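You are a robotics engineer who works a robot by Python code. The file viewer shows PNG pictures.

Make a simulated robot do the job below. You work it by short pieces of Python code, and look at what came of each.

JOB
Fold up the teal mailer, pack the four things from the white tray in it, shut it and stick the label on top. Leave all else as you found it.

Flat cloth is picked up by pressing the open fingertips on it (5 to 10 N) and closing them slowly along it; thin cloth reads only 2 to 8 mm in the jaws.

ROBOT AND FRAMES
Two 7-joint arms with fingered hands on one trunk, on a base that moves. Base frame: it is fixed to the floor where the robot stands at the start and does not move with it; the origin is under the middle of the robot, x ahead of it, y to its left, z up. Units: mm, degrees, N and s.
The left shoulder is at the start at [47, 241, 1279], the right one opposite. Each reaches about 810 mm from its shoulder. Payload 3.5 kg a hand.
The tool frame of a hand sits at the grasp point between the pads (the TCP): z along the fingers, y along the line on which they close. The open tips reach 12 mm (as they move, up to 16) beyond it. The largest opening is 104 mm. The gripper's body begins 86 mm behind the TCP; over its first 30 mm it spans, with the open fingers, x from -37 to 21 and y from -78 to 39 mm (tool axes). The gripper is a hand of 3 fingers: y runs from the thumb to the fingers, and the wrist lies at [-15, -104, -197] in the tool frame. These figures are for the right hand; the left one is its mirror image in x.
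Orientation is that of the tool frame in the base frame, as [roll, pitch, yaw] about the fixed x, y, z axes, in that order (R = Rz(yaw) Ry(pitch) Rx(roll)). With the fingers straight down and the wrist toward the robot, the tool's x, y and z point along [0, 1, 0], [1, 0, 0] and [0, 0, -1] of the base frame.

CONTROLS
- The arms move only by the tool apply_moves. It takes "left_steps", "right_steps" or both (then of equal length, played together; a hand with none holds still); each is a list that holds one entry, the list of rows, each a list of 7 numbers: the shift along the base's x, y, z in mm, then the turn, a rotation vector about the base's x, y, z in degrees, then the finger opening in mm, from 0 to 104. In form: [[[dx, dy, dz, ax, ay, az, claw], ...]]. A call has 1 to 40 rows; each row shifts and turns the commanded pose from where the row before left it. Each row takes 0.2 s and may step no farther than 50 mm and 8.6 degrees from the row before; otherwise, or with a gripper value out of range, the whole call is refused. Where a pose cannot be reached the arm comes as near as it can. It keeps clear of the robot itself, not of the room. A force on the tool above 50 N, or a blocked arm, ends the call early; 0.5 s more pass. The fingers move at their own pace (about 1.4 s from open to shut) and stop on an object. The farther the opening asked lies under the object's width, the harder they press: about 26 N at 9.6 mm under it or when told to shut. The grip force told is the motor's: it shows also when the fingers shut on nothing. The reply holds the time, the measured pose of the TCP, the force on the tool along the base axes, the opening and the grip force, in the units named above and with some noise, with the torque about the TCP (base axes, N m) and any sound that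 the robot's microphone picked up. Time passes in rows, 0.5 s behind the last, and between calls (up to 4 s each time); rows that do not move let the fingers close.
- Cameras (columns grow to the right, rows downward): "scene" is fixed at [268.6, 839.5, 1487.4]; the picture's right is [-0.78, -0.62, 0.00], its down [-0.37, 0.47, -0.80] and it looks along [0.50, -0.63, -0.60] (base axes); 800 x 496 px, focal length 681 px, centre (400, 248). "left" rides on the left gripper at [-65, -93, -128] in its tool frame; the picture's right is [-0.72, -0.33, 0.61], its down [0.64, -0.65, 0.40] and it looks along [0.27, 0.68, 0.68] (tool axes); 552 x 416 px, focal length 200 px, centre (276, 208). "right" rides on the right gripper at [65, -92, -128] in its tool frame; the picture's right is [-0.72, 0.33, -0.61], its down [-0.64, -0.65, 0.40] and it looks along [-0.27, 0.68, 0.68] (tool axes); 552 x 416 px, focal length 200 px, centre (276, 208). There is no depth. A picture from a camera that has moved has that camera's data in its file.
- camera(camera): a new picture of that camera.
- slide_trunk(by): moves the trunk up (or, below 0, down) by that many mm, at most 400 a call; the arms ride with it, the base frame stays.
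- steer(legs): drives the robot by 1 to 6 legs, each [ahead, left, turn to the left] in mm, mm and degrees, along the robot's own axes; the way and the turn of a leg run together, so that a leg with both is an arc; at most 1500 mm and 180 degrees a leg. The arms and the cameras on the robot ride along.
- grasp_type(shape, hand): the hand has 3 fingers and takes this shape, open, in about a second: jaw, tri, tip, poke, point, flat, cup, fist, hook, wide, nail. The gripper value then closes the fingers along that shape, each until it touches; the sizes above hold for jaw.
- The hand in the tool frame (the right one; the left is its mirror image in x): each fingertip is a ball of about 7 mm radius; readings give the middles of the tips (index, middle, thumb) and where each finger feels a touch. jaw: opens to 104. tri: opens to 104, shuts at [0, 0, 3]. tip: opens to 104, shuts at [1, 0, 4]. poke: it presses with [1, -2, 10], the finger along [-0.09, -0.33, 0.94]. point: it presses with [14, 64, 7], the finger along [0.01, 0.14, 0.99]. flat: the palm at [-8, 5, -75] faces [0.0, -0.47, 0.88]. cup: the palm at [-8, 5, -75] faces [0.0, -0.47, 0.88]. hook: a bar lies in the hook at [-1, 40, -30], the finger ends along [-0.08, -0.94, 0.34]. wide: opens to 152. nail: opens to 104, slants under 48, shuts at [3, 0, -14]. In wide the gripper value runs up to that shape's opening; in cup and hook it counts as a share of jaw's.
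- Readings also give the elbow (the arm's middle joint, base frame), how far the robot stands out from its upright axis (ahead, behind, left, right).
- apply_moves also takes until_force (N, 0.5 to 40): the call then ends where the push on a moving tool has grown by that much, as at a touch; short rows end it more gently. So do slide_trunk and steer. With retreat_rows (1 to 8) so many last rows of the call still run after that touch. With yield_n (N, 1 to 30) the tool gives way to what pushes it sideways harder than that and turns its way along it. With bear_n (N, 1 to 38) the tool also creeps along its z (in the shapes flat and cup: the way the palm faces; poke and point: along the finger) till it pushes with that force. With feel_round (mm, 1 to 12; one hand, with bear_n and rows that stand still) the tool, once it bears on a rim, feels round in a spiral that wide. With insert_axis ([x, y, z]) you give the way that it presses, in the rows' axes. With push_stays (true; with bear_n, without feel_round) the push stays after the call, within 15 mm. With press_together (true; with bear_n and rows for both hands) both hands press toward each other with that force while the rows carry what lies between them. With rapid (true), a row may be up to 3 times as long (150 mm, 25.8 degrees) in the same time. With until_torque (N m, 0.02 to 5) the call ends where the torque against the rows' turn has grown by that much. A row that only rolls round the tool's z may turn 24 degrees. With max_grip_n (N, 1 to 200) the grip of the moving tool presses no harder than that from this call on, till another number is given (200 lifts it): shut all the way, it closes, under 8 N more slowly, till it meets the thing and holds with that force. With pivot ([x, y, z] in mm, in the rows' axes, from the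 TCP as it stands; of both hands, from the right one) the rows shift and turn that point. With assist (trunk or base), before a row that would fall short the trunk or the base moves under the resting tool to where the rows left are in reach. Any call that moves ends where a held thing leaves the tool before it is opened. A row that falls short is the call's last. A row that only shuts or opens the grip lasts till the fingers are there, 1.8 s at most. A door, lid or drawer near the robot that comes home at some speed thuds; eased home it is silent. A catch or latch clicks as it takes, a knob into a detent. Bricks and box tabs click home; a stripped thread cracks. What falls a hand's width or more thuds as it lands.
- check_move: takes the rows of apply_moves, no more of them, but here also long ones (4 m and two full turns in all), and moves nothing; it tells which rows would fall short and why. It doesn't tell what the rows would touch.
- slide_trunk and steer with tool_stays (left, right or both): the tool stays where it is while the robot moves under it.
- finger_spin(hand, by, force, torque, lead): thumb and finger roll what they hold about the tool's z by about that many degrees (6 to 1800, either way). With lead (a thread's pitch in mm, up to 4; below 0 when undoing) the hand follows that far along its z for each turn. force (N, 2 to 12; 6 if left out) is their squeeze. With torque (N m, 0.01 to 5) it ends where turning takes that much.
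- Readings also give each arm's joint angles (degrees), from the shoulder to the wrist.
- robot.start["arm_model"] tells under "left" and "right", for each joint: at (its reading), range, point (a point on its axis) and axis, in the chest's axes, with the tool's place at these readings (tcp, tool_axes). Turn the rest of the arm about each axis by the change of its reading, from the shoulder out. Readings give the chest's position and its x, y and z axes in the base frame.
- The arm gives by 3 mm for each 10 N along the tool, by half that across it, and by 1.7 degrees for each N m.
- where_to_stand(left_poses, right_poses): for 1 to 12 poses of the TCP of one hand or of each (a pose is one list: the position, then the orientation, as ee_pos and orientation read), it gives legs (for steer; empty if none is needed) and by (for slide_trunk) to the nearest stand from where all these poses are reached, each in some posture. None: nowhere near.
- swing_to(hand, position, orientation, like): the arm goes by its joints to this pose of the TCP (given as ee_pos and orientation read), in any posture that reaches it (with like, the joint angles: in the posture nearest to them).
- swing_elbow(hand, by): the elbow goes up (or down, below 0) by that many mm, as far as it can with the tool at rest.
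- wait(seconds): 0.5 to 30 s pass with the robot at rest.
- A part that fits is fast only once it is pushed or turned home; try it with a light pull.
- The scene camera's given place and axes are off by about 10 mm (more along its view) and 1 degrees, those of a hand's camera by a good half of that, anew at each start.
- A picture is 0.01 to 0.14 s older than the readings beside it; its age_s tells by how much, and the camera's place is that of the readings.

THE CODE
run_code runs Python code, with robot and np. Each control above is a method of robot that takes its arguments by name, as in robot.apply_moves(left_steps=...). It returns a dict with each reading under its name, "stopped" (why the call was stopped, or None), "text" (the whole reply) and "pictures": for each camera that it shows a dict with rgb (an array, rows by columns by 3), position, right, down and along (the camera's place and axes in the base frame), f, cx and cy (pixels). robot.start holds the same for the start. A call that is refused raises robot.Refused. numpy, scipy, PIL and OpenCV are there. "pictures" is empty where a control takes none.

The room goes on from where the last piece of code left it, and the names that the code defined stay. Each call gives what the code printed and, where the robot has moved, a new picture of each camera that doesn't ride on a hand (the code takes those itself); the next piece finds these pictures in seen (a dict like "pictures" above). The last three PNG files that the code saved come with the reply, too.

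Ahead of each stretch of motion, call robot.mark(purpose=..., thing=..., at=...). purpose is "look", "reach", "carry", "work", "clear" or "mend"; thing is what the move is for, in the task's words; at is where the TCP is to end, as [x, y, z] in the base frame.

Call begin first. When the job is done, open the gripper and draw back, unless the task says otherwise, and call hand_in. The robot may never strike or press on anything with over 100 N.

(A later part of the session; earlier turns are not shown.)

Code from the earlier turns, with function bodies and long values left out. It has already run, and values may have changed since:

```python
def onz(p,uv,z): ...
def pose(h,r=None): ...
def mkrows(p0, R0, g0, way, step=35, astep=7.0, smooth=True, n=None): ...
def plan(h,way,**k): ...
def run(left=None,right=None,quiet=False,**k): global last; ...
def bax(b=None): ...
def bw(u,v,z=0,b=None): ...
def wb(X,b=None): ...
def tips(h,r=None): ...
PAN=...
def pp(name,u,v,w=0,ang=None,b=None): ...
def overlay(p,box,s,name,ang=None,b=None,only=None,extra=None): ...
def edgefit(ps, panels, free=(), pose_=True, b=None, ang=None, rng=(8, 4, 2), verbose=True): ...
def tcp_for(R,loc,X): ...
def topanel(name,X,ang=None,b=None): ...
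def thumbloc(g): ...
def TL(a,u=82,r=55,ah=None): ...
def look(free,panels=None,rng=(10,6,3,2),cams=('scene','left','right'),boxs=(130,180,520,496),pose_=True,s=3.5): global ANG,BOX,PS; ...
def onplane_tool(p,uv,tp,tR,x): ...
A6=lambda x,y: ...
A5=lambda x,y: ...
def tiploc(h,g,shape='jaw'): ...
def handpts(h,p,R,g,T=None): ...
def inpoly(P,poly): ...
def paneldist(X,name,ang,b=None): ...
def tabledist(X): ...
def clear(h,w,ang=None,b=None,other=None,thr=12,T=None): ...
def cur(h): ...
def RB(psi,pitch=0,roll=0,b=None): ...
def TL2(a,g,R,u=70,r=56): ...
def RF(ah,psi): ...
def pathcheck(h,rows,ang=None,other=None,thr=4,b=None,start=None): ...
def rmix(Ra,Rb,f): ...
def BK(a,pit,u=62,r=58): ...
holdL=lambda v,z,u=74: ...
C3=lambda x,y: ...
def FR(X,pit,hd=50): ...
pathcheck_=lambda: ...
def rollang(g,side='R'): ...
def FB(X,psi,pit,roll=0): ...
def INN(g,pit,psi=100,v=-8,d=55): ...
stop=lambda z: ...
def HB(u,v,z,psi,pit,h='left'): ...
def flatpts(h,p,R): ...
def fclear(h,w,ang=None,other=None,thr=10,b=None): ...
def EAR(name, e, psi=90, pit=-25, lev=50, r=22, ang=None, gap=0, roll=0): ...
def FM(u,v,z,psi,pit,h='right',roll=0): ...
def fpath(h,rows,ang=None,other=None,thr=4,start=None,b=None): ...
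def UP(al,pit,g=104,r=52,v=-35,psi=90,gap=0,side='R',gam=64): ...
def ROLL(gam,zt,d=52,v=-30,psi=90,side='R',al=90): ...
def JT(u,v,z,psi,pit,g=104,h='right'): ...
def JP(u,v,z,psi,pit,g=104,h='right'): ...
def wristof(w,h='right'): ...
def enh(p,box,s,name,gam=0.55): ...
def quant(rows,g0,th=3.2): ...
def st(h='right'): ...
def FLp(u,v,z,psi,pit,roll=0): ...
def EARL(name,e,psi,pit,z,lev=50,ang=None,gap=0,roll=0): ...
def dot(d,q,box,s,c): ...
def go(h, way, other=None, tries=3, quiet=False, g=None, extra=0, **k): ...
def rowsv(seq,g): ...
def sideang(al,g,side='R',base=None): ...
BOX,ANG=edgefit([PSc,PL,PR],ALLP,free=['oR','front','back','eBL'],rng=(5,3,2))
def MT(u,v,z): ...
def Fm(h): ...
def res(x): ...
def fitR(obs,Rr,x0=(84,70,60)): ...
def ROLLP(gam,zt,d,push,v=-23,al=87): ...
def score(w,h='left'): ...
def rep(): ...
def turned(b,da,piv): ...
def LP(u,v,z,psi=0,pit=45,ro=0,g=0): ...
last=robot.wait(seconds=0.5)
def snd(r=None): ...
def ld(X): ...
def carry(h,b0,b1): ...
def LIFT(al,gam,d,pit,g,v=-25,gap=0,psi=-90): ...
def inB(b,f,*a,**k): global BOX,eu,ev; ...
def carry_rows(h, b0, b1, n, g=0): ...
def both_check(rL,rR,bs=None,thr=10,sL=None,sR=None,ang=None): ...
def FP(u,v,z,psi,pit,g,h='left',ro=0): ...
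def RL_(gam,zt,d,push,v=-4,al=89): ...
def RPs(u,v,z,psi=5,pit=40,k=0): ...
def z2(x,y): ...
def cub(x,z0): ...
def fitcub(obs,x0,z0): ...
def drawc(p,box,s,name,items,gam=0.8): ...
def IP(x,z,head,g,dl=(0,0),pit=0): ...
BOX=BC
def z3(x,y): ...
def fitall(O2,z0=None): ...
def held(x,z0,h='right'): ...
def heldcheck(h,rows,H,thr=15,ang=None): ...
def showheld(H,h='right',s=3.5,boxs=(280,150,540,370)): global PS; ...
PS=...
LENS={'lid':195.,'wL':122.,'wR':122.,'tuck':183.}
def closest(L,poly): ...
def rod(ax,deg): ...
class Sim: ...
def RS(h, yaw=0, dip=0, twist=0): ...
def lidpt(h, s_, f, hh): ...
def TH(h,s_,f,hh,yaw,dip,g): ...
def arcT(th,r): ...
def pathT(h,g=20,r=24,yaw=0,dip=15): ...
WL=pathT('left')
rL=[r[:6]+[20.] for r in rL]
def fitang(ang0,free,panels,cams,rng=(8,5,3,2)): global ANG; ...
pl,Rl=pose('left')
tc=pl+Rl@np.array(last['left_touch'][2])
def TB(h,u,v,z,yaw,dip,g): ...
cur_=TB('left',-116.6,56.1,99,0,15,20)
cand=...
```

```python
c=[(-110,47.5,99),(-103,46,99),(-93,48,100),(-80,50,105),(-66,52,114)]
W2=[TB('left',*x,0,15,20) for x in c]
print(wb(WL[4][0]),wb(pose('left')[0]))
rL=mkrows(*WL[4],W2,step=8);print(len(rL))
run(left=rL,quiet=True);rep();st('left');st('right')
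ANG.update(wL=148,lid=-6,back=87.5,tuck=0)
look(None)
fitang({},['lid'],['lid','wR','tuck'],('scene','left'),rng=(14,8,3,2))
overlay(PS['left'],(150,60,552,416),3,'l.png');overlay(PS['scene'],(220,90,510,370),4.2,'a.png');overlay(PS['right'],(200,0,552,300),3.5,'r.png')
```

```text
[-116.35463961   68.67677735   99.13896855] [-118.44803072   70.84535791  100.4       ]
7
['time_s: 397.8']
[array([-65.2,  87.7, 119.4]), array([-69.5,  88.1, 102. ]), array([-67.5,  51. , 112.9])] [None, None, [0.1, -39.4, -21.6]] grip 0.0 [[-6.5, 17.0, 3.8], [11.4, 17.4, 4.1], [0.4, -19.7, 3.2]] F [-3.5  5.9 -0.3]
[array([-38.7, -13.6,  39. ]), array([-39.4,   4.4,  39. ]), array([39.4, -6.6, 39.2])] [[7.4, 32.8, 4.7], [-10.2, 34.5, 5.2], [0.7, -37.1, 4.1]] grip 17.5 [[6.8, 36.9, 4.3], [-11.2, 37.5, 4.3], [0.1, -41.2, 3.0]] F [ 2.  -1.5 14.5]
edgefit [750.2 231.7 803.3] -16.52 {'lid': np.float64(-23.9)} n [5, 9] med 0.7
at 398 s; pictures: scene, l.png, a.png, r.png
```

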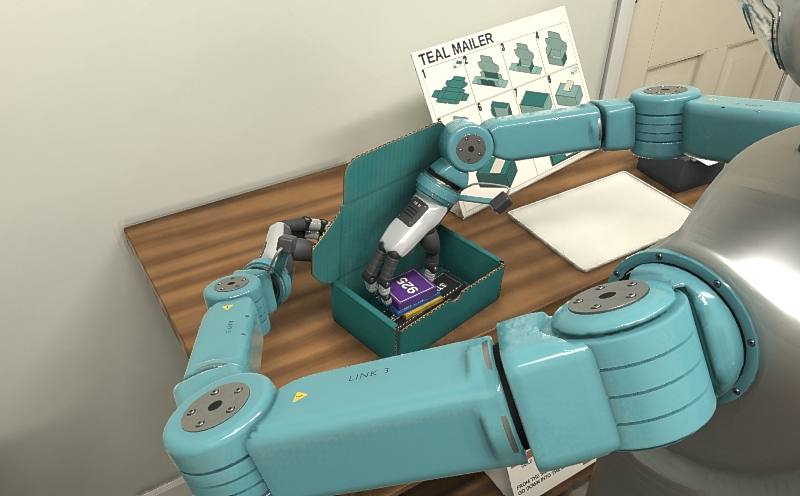

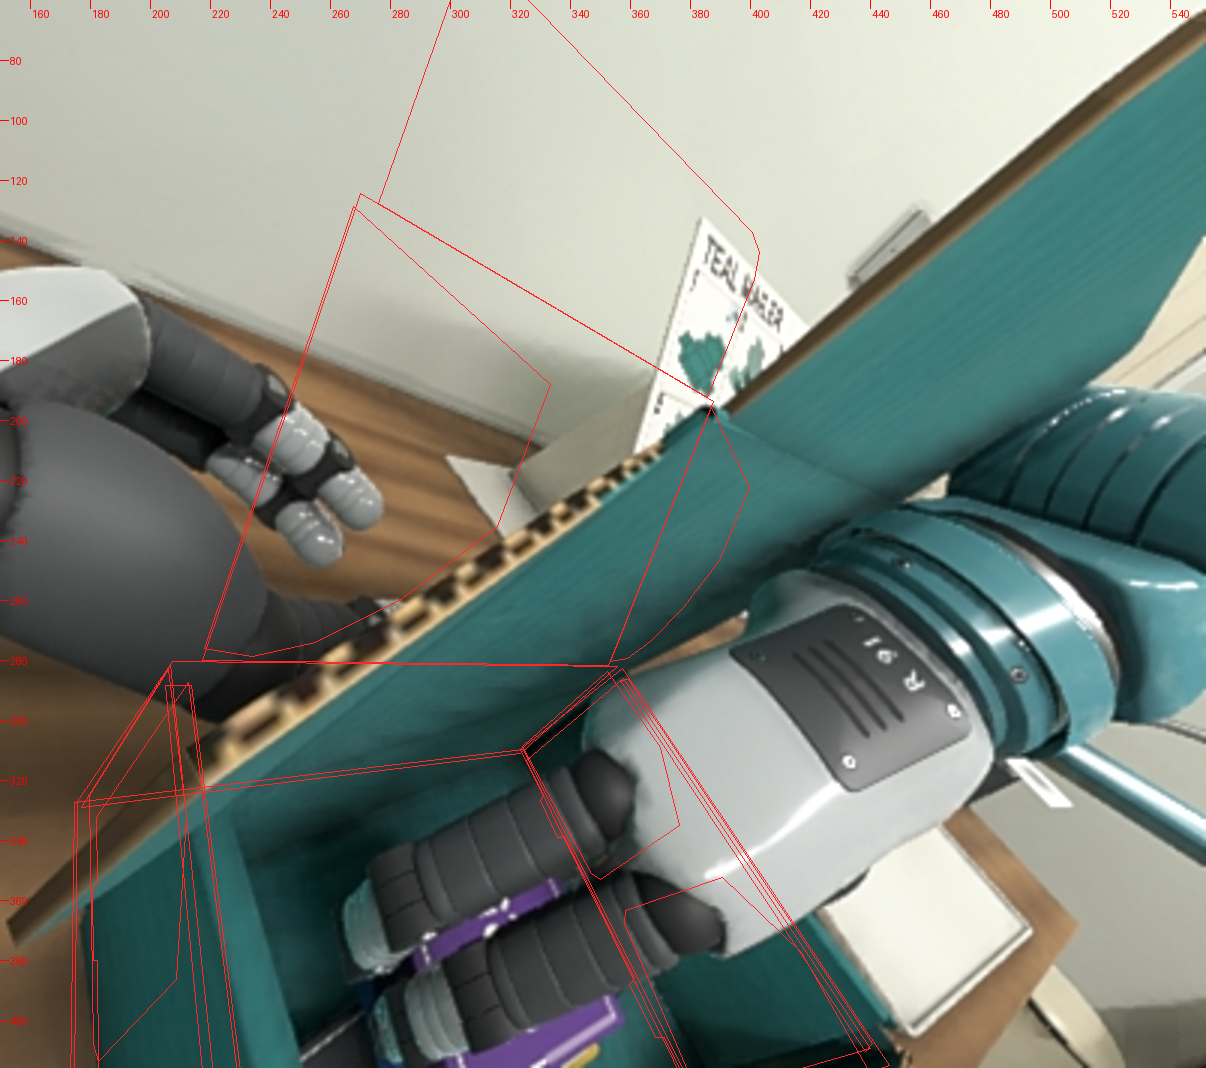

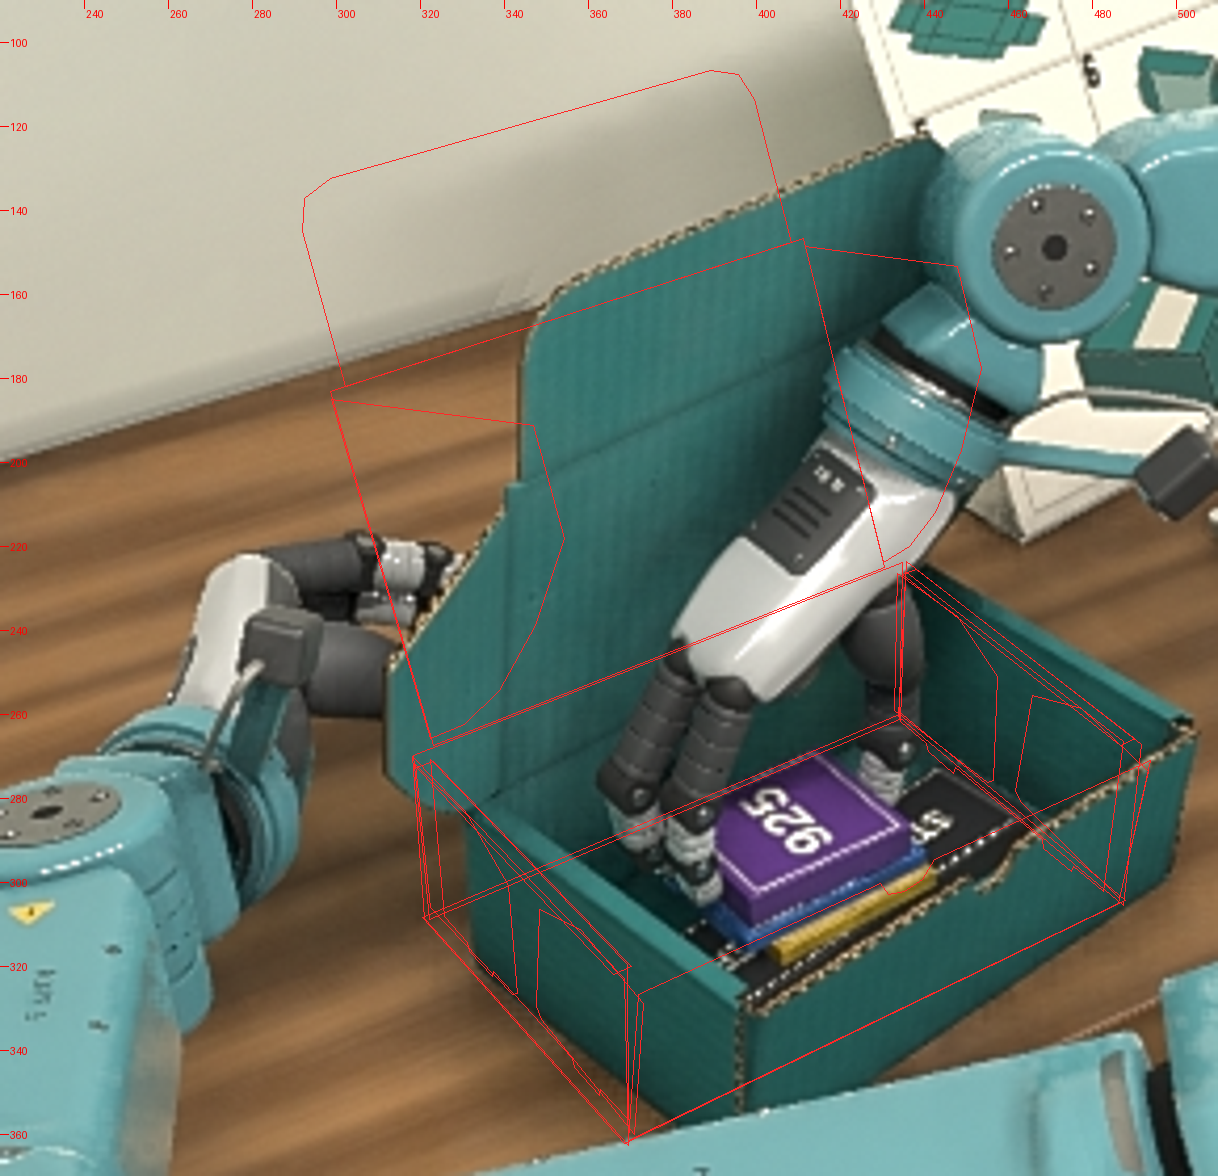

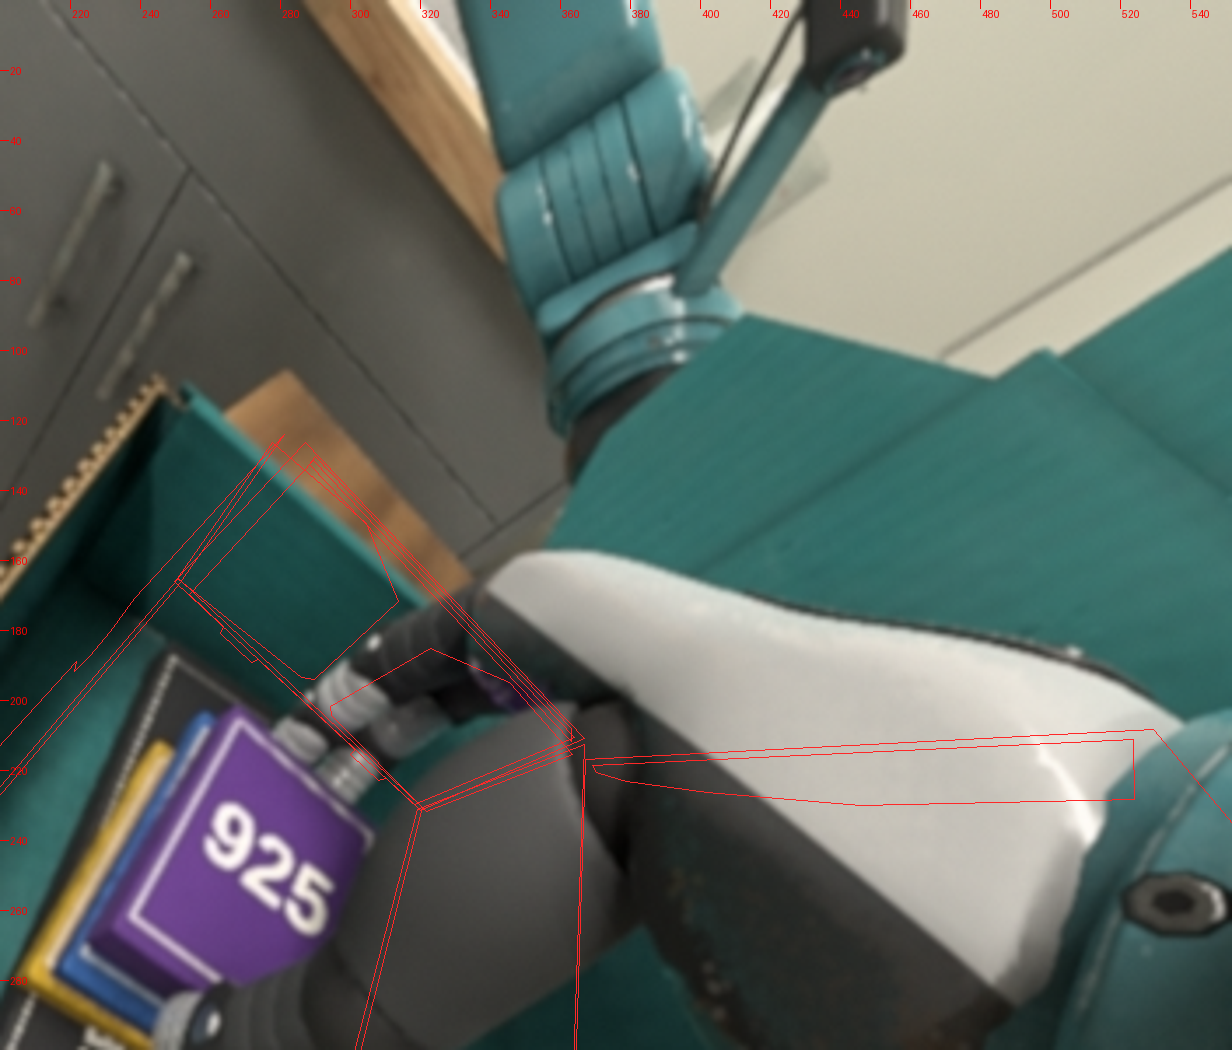

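```python
p=PS['scene']
FL=onz(p,(396.5,329.5),803.3+71);FR=onz(p,(504,263),803.3+71)
print(FL,FR,np.linalg.norm(FR-FL))
e=(FR-FL)[:2];e/=np.linalg.norm(e);a_=np.degrees(np.arctan2(e[1],e[0]))+90
c_=(FL+FR)/2+70*np.array([np.cos(np.radians(a_)),np.sin(np.radians(a_)),0]);c_[2]=803.3
BOXold=dict(BOX);BOX={'c':c_,'a':a_};ANG.update(back=92,front=86,lid=5,wL=22,tuck=-3);print(BOX)
BOX,ANG=edgefit([PS[c] for c in ('scene','left','right')],['front','back','oR','oL','lid','wR','wL','tuck'],free=['lid','wL','tuck','back','front'],rng=(8,5,3,2))
eu,ev=bax()[:2];print(wb(BOXold['c']),ld(BOX['c']))
st('left');st('right')
overlay(PS['left'],(100,60,552,416),2.7,'l.png');overlay(PS['scene'],(220,90,520,380),4.2,'a.png');overlay(PS['right'],(0,0,552,416),2.4,'r.png')
```

```text
[681.01067598 337.89920584 874.3       ] [647.92990315 127.32810593 874.3       ] 213.15376058502818
{'c': array([733.62214011, 221.74988275, 803.3       ]), 'a': np.float64(-8.928207810191978)}
edgefit [732.7 223.9 803.3] -8.36 {'lid': np.float64(10.3), 'wL': np.float64(19.4), 'tuck': np.float64(-5.0), 'back': np.float64(88.3), 'front': np.float64(84.5)} n [253, 122, 75] med 0.52
[-10.2662099   16.18393205   0.        ] [319.  93.]
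[array([-62.4, 112.2, 119.4]), array([-66.6, 113.2, 102. ]), array([-69.8,  76.2, 112.9])] [None, None, [0.1, -39.4, -21.6]] grip 0.0 [[-6.5, 17.0, 3.8], [11.4, 17.4, 4.1], [0.4, -19.7, 3.2]] F [-2.7  6.4 -0.3]
[array([-50.5,   8.2,  39. ]), array([-48.6,  26.1,  39. ]), array([27.8,  4. , 39.2])] [[7.4, 32.8, 4.7], [-10.2, 34.5, 5.2], [0.7, -37.1, 4.1]] grip 17.5 [[6.8, 36.9, 4.3], [-11.2, 37.5, 4.3], [0.1, -41.2, 3.0]] F [ 1.8 -1.8 14.5]
at 398 s; pictures: l.png, a.png, r.png
```

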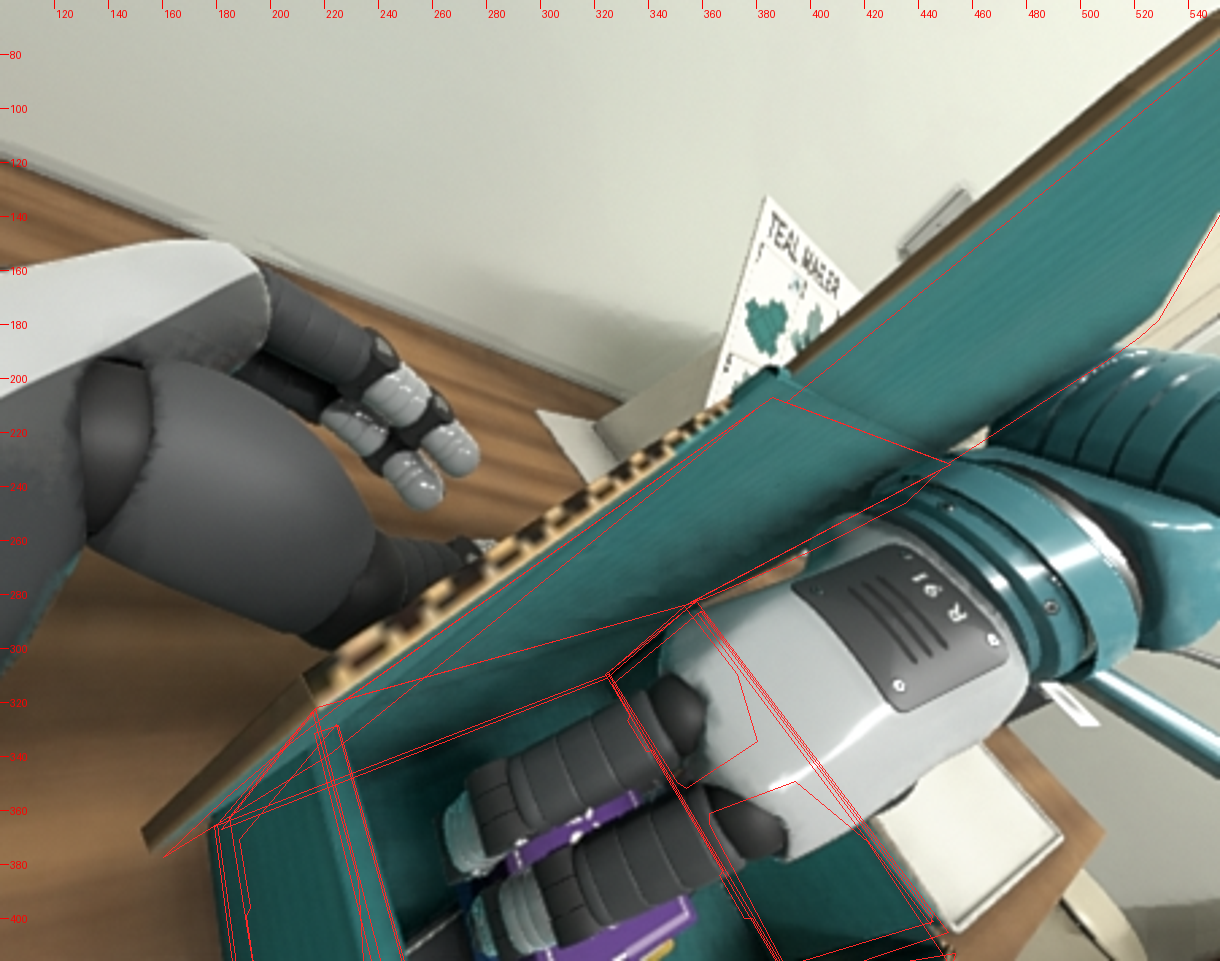

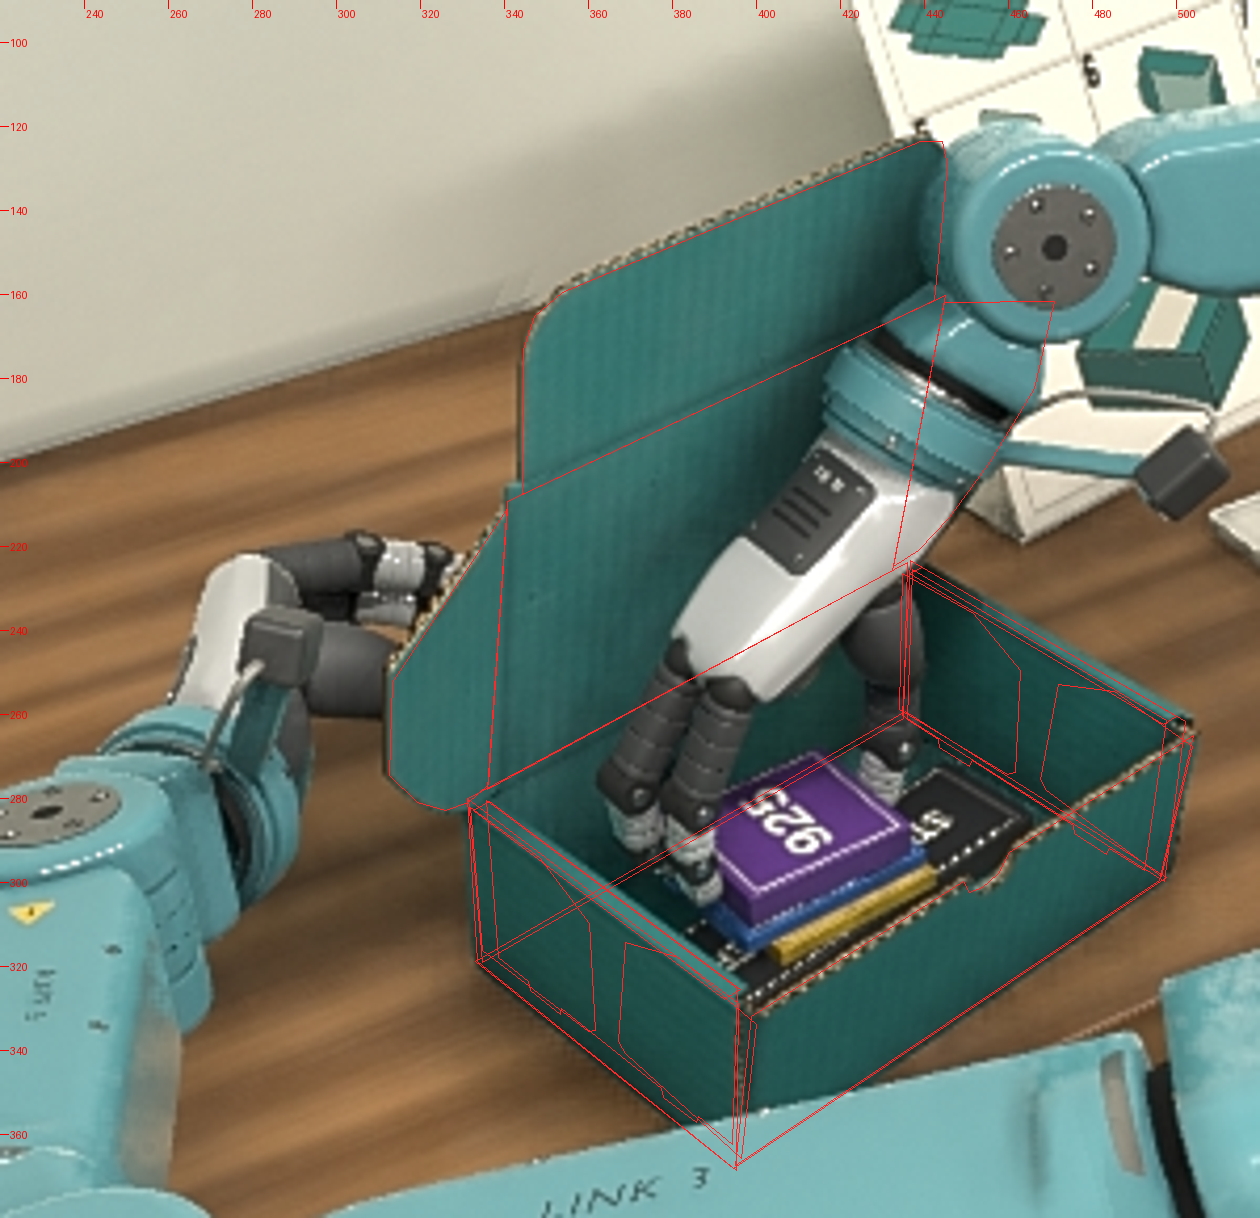

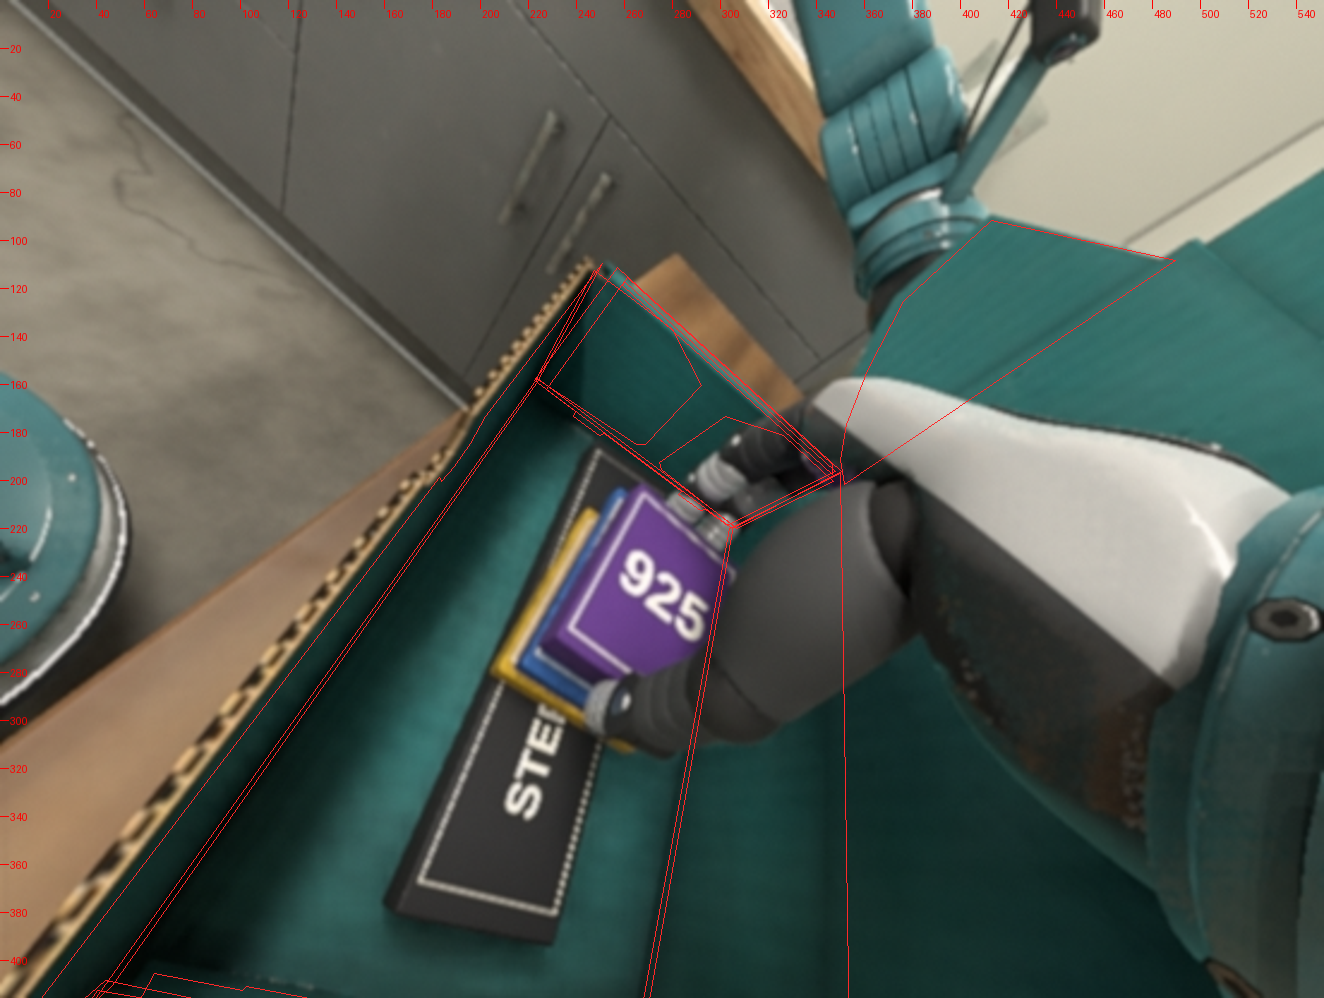

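```python
enh(PS['right'],(140,160,320,410),5,'r.png',0.6)
enh(PS['scene'],(370,250,480,340),10,'a.png',0.7)
print(clear('right',(*pose('right'),66),thr=40))
print(clear('left',(*pose('left'),20),thr=10))
print(wb(pose('right')[0]),last['right_orientation'],last['right_elbow'])
```

```text
base/index:33+middle:32+thumb:33 back/middle:32+middleP:31 eFL/indexP:40 eBL/index:35+indexP:35+middleP:40 oL/index:34+indexP:33 sL/index:28+indexP:28+middle:36+middleP:35 iL/index:27+indexP:27+middle:35+middleP:34 lid/middle:30+middleP:22+palm:9+thumbP:37+wrist:-1 wR/wrist:7 tuck/palm:20+wrist:-8 table/index:36+middle:35+thumb:36
lid/thumb:3 wL/thumb:3+thumbP:4
[-12.98454201   9.82237932  42.8       ] [179.2, 0.1, 163.7] [530.5, -65.5, 1067.6]
at 398 s; pictures: r.png, a.png
```

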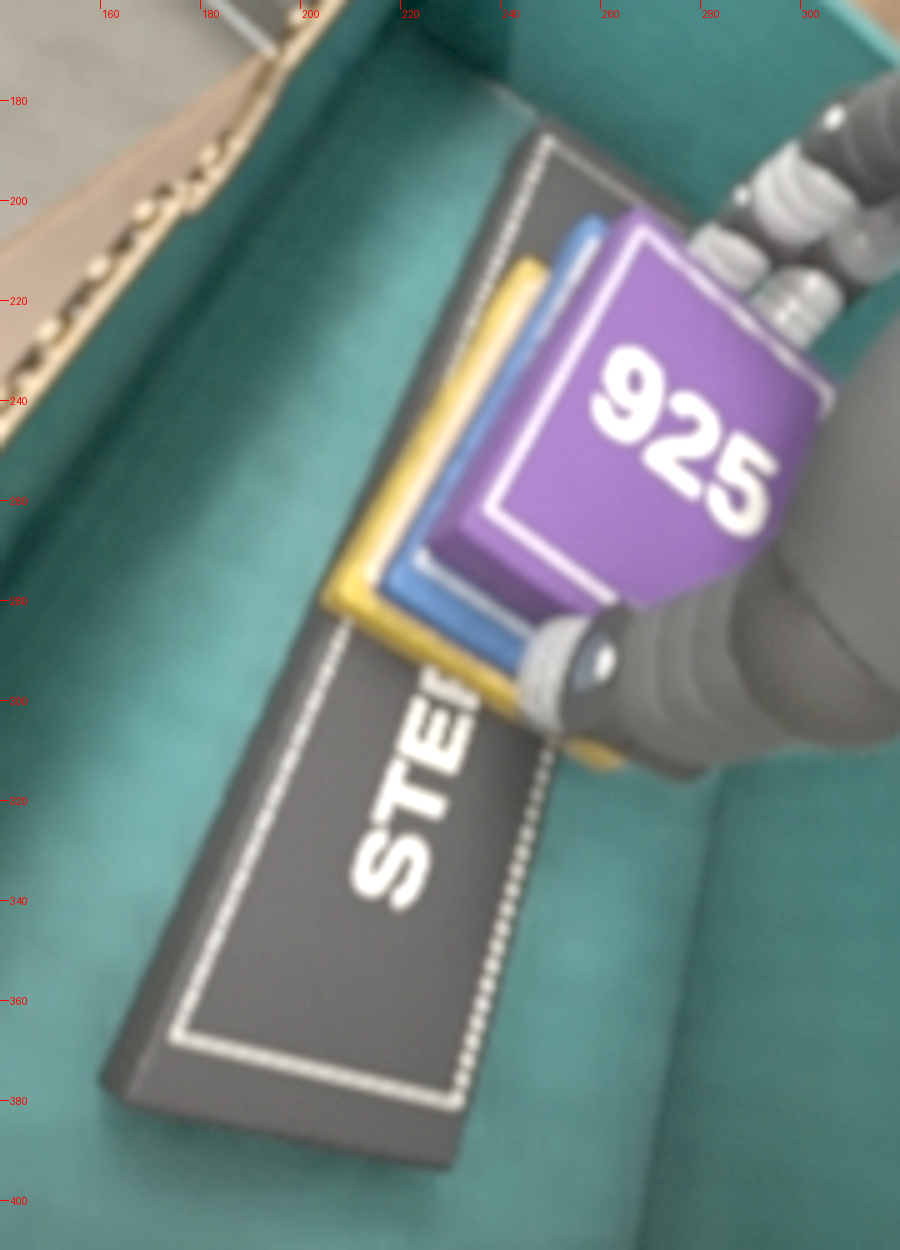

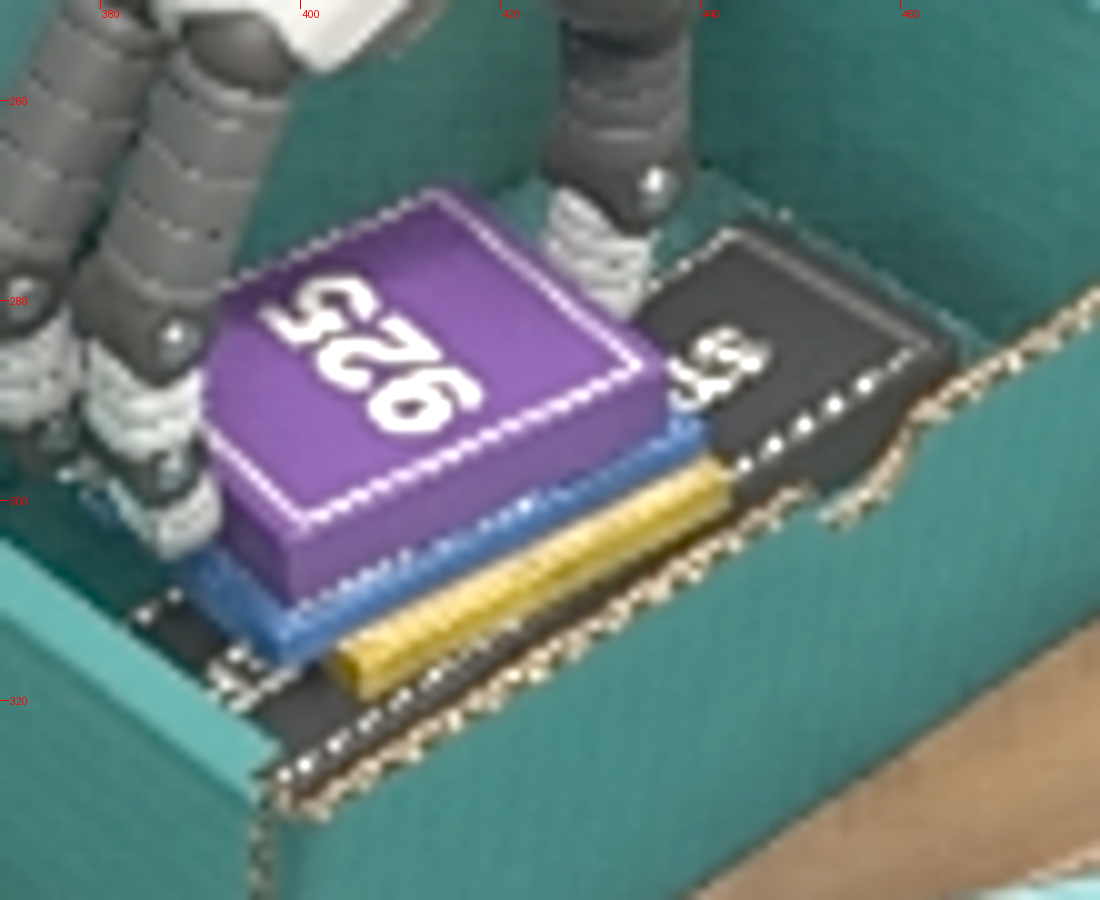

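```python
pr=PS['right'];ps=PS['scene']
for nm,q,z in [('black R near-front top',(165.5,380),15.5),('black R near-back top',(230.5,393.5),15.5),('black far-front top',(249,183.5),15.5),('yellow far-front top',(245.5,211),22),('blue far-front',(258,203),29),('purple',(267,201),43)]:
    print(nm,wb(onz(pr,q,803.3+z)).round(1))
for nm,q,z in [('black right back',(444,271),15.5),('black right front',(466,284.5),15.5),('yellow lf',(406,316),22),('yellow rf',(443,297),22),('blue lf',(398.5,313.5),29),('blue rf',(440.7,292),29),('purple lf',(399,304),43),('purple rf',(437,286.5),43)]:
    print(nm,wb(onz(ps,q,803.3+z)).round(1))

# model with the back wall's play
LENS['back']=210.
class Sim2(Sim):
    def __init__(s,*a,obst=None,lim=(87.5,92.6),**k):
        super().__init__(*a,**k);s.obst=obst;s.lim=lim;s.pan=['back','lid','wL','wR','tuck'];s.Fmax=0;s.Mmax=0
    def fk(s,q):
        A=dict(s.ang,**dict(zip(s.d,q)));T={'base':(np.eye(3),np.zeros(3))};H={}
        for k in s.pan:
            par,hp,ax,_=PAN[k];R,t=T[par];h=np.array([hp[0],hp[1],-1.25]);Ri=rod(ax,A[k]);T[k]=(R@Ri,R@(h-Ri@h)+t);H[k]=(R@h+t,R@np.array(ax,float))
        return T,H
    def plast(s,q):
        r=super().plast(q)
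        if 'back' in s.d: r[s.d.index('back')]=73.
        return r
    def forces(s,q,X,Rd,N,commit=False):
        T,H=s.fk(q);tau=-s.k*(q-s.plast(q));anc={};info=[];Ft=np.zeros(3);Mt=np.zeros(3)
        if 'back' in s.d:
            j=s.d.index('back');tau[j]+=600*(max(0,s.lim[0]-q[j])-max(0,q[j]-s.lim[1]))
        def add(k,P,F):
            for j,dn in enumerate(s.d):
                if dn==k or dn=='back' or (dn=='lid' and k!='back'): tau[j]+=np.cross(P-H[dn][0],F)@H[dn][1]
        if s.obst is not None: X=np.r_[X,s.obst[0]];Rd=np.r_[Rd,s.obst[1]];N=np.r_[N,s.obst[2]]
        for k in s.pan:
            R,t=T[k];L=(X-t)@R;near=np.where(np.abs(L[:,2]+1.25)<Rd+1.25)[0]
            if not len(near): continue
            Q=closest(L[near],np.array(PAN[k][3],float));D=Q-L[near];d=np.linalg.norm(D,axis=1);pen=Rd[near]+1.25-d
            for nm in set(N[near][pen>0]):
                i=np.argmax(np.where(N[near]==nm,pen,-1));n=D[i]/max(d[i],1e-6);fn=s.kn*pen[i];f=fn*n
                key=(k,nm);ii=near[i];mu=0.3 if nm.startswith('o_') else s.mu
                if key in s.anc:
                    i0,a0=s.anc[key];off=L[i0]-a0;off-=n*(off@n);ft=s.kn*off;m=np.linalg.norm(ft)
                    if m>mu*fn: ft*=mu*fn/m
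                else: ft=np.zeros(3)
                f=f+ft;anc[key]=(ii,L[ii]-ft/s.kn);P=R@Q[i]+t;F=R@f;add(k,P,F);Ft+=F;Mt+=np.cross(P,F)
                info.append(f'{k}/{nm}@({Q[i][0]:.0f},{Q[i][1]:.0f}) N{fn:.1f} r{np.linalg.norm(ft)/max(fn,1e-6):.1f}')
        for k,sg in(('wL',-1),('wR',1)):
            R,t=T[k];po=np.array(PAN[k][3],float)[:6];E=np.concatenate([np.linspace(a,b,12) for a,b in zip(po[:-1],po[1:])]);E=np.c_[E,np.full(len(E),-2.5)]@R.T+t
            u=sg*E[:,0];m=(u>99.55)&(u<110)&(E[:,2]<73.3)&(E[:,1]<62)
            if m.any():
                pz=73.3-E[:,2];pu=u-99.55;pe=np.where(m,np.minimum(pz,pu),-1);i=pe.argmax();F=s.kn*pe[i]*(np.array([0,0,1.]) if pz[i]<pu[i] else np.array([-sg,0,0.]));add(k,E[i],F);info.append(f'{k}/wall N{s.kn*pe[i]:.1f}')
        if commit:
            s.anc=anc;s.rest=s.plast(q);s.info=info;s.F=Ft;s.M=Mt;s.Fmax=max(s.Fmax,np.linalg.norm(Ft[:2]));s.Mmax=max(s.Mmax,abs(Mt[2]))
        return tau
ANG0=dict(ANG,back=87.5,lid=0,wL=0,tuck=0)
def TW(h,s_,f,hh,yaw,dip,tw,g):
    sg=1 if h=='left' else -1
    R=RS(h,yaw,dip,-sg*tw);X=pp('lid',-sg*(97.3-s_),140+hh,f,ANG0);return (tcp_for(R,tiploc(h,g)[2],X),R,g)
w=TW('left',40,25,55,0,15,55,49);print([wb(w[0]+w[1]@t).round(0) for t in tiploc('left',49)],wb(wristof(w,'left')).round(0))
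```

```text
black R near-front top [ 83.3 -23.9  15.5]
black R near-back top [81.6 19.1 15.5]
black far-front top [-82.2 -30.8  15.5]
yellow far-front top [-43.2 -23.7  22. ]
blue far-front [-54.5 -17.6  29. ]
purple [-50.4 -15.4  43. ]
black right back [81.1 23.3 15.5]
black right front [ 82.2 -22.8  15.5]
yellow lf [-40.6 -18.2  22. ]
yellow rf [ 29.  -24.7  22. ]
blue lf [-50.2 -12.7  29. ]
blue rf [ 28.6 -19.9  29. ]
purple lf [-46.7  -9.8  43. ]
purple rf [ 21.1 -18.7  43. ]
[array([-69.,  87.,  82.]), array([-70.,  73.,  72.]), array([-57.,  46., 128.])] [-237.   -8.  229.]
at 398 s; pictures: none, as the robot has not moved
```

```python
def TW(h,s_,f,hh,yaw,dip,tw,g):
    sg=1 if h=='left' else -1
    R=RS(h,yaw,dip,sg*tw);X=pp('lid',-sg*(97.3-s_),140+hh,f,ANG0);return (tcp_for(R,tiploc(h,g)[2],X),R,g)
w=TW('left',40,25,55,0,15,55,49);print([wb(w[0]+w[1]@t).round(0) for t in tiploc('left',49)],wb(wristof(w,'left')).round(0))
Xo,Ro_,No=handpts('right',*pose('right'),66);Ro_=Ro_-np.where(No=='wrist',8,0)
OB=(wb(Xo),Ro_,np.array(['o_'+n for n in No]))
def pathW(h,g=49,hh=55,dip=12,tw=58):
    P=[(-50,-14,0),(-52,5,0),(-51,24,0),(-44,41,0),(-29,51,0),(-10,52,0),(8,47,4),(22,41,22),(33,33,42),(42,25,tw)]
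    return [TW(h,a,b,hh,0,dip,t,g) for a,b,t in P]
import time as _t
for mu,ob in((0.25,None),(0.25,OB),(1.0,OB)):
    t0=_t.time();print('mu',mu,ob is not None);S_=Sim2(['back','lid','wL','tuck'],ANG0,mu,obst=ob);S_.run('left',pathW('left'),ds=1.5);print(S_.Fmax,S_.Mmax,_t.time()-t0)
```

```text
[array([-42.,  77., 180.]), array([-44.,  91., 170.]), array([-57.,  46., 128.])] [-268.   17.  113.]
mu 0.25 False
   1 [87.  6.  9.  0.] rest [73.  0.  0.  0.] F [-0.  -0.4  0. ] ['wL/thumb@(-149,195) N0.4 r0.2'] 
   2 [93.  9. 14.  0.] rest [73.  0.  0.  0.] F [ 0.2 -0.6  0. ] ['wL/thumb@(-148,198) N0.7 r0.3'] 
   3 [93. 18. 25.  0.] rest [73.  0.  0.  0.] F [ 0.7 -1.1 -0.1] ['wL/thumb@(-142,205) N1.3 r0.2'] 
   4 [93. 32. 21.  0.] rest [73.  0.  0.  0.] F [ 1.2 -1.6 -0.8] ['wL/thumb@(-125,212) N2.1 r0.2', 'wL/wall N1.2'] 
   5 [93. 40.  8.  0.] rest [73.  0.  0.  0.] F [ 0.9 -1.5 -1.4] ['wL/thumb@(-106,212) N2.2 r0.3'] 
   6 [93. 38.  1.  0.] rest [73.  0.  0.  0.] F [ 0.5 -1.5 -1.4] ['lid/thumb@(-89,209) N1.3 r0.3', 'wL/thumb@(-100,211) N0.7 r0.2', 'wL/thumbP@(-138,220) N0.0 r0.2'] 
   7 [93. 35.  4.  0.] rest [73.  0.  0.  0.] F [ 0.4 -1.4 -1.2] ['lid/thumb@(-97,210) N0.8 r0.2', 'wL/thumb@(-97,210) N0.7 r0.2', 'wL/thumbP@(-123,216) N0.3 r0.2'] 
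   8 [93. 30.  6.  0.] rest [73.  0.  0.  0.] F [ 0.5 -1.3 -1. ] ['lid/thumb@(-97,207) N0.4 r0.2', 'wL/thumb@(-97,207) N0.4 r0.2', 'wL/thumbP@(-112,210) N1.0 r0.3'] 
   9 [93. 25.  4.  0.] rest [73.  0.  0.  0.] F [ 0.4 -1.2 -0.8] ['wL/thumbP@(-104,205) N1.5 r0.2'] 
1.9804111324367786 176.25116625013575 6.04688572883606
mu 0.25 True
   1 [87.  6.  9.  0.] rest [73.  0.  0.  0.] F [-0.  -0.4  0. ] ['wL/thumb@(-149,195) N0.4 r0.2'] 
   2 [92.  5. 21. -2.] rest [73.  0.  0.  0.] F [ 0.2 -0.8  0. ] ['wL/thumb@(-149,198) N1.0 r0.3', 'tuck/o_wrist@(91,310) N0.2 r0.3'] 
   3 [93.  4. 40. -5.] rest [73.  0.  0.  0.] F [ 1.  -1.2  0.1] ['wL/thumb@(-148,200) N1.8 r0.2', 'tuck/o_wrist@(91,309) N0.4 r0.3'] 
   4 [91.  5. 62. -0.] rest [73.  0. 17.  0.] F [ 2.1 -0.7  0.4] ['wL/thumb@(-145,202) N2.2 r0.2', 'tuck/o_wrist@(91,311) N0.0 r0.3'] 
   5 [87.  6. 87.  0.] rest [73.  0. 36.  0.] F [ 2.5  0.1 -0.6] ['wL/thumb@(-145,201) N2.5 r0.2'] 
   6 [ 87.   0. 108.   0.] rest [73.  0. 53.  0.] F [ 2.7  0.4 -0.5] ['wL/thumb@(-146,195) N2.7 r0.2'] 
   7 [ 87.  -2. 125.   0.] rest [73.  0. 65.  0.] F [2.3 0.7 0.7] ['lid/index@(-68,226) N1.4 r0.2', 'wL/thumb@(-147,193) N2.8 r0.2'] 
   8 [ 87.   1. 144.   0.] rest [73.  0. 80.  0.] F [-2.3  1.5  4. ] ['lid/index@(-54,241) N4.4 r0.2', 'wL/thumb@(-144,196) N1.5 r0.2', 'wL/o_palm@(-160,199) N1.4 r0.0', 'wL/o_middleP@(-158,195) N5.0 r0.3'] 
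   9 [ 87.   5. 161.   0.] rest [73.  0. 93.  0.] F [2.1 1.2 0.8] ['lid/index@(-43,250) N1.8 r0.3', 'wL/thumb@(-144,197) N3.4 r0.2'] 
2.8007025044723526 232.03460539705372 6.131641864776611
mu 1.0 True
   1 [88.  6.  9.  0.] rest [73.  0.  0.  0.] F [-0.2 -0.5  0.3] ['wL/thumb@(-149,195) N0.4 r1.0'] 
   2 [93.  4. 20. -2.] rest [73.  0.  0.  0.] F [-0.1 -0.9  0.7] ['wL/thumb@(-149,197) N0.9 r1.0', 'tuck/o_wrist@(91,310) N0.2 r0.3'] 
   3 [93.  3. 40. -3.] rest [73.  0.  0.  0.] F [ 0.7 -1.7  1.5] ['wL/thumb@(-148,200) N1.8 r1.0', 'tuck/o_wrist@(91,310) N0.2 r0.3'] 
   4 [91.  3. 64.  0.] rest [73.  0. 19.  0.] F [ 2.  -0.8  0.8] ['wL/thumb@(-148,200) N2.1 r0.4'] 
   5 [87.  4. 87.  0.] rest [73.  0. 36.  0.] F [ 2.4  1.4 -1.8] ['wL/thumb@(-147,199) N2.4 r1.0'] 
   6 [ 87.   1. 108.   0.] rest [73.  0. 53.  0.] F [ 2.2  1.9 -2.5] ['wL/thumb@(-146,195) N2.7 r1.0'] 
   7 [ 87.  -0. 126.   0.] rest [73.  0. 66.  0.] F [ 2.1  1.9 -3. ] ['wL/thumb@(-145,194) N2.9 r1.0'] 
   8 [ 87.   1. 144.   0.] rest [73.  0. 80.  0.] F [-0.5  1.8  7.1] ['lid/index@(-54,241) N4.8 r1.0', 'wL/thumb@(-144,196) N1.6 r1.0', 'wL/o_palm@(-160,199) N1.3 r0.0', 'wL/o_middleP@(-158,195) N4.9 r0.3'] 
   9 [ 87.   5. 161.   0.] rest [73.  0. 93.  0.] F [3.5 0.7 4.6] ['lid/index@(-43,250) N2.2 r1.0', 'wL/thumb@(-144,197) N3.4 r1.0'] 
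3.5971392388653007 389.1742141391535 3.591759443283081
at 398 s; pictures: none, as the robot has not moved
```

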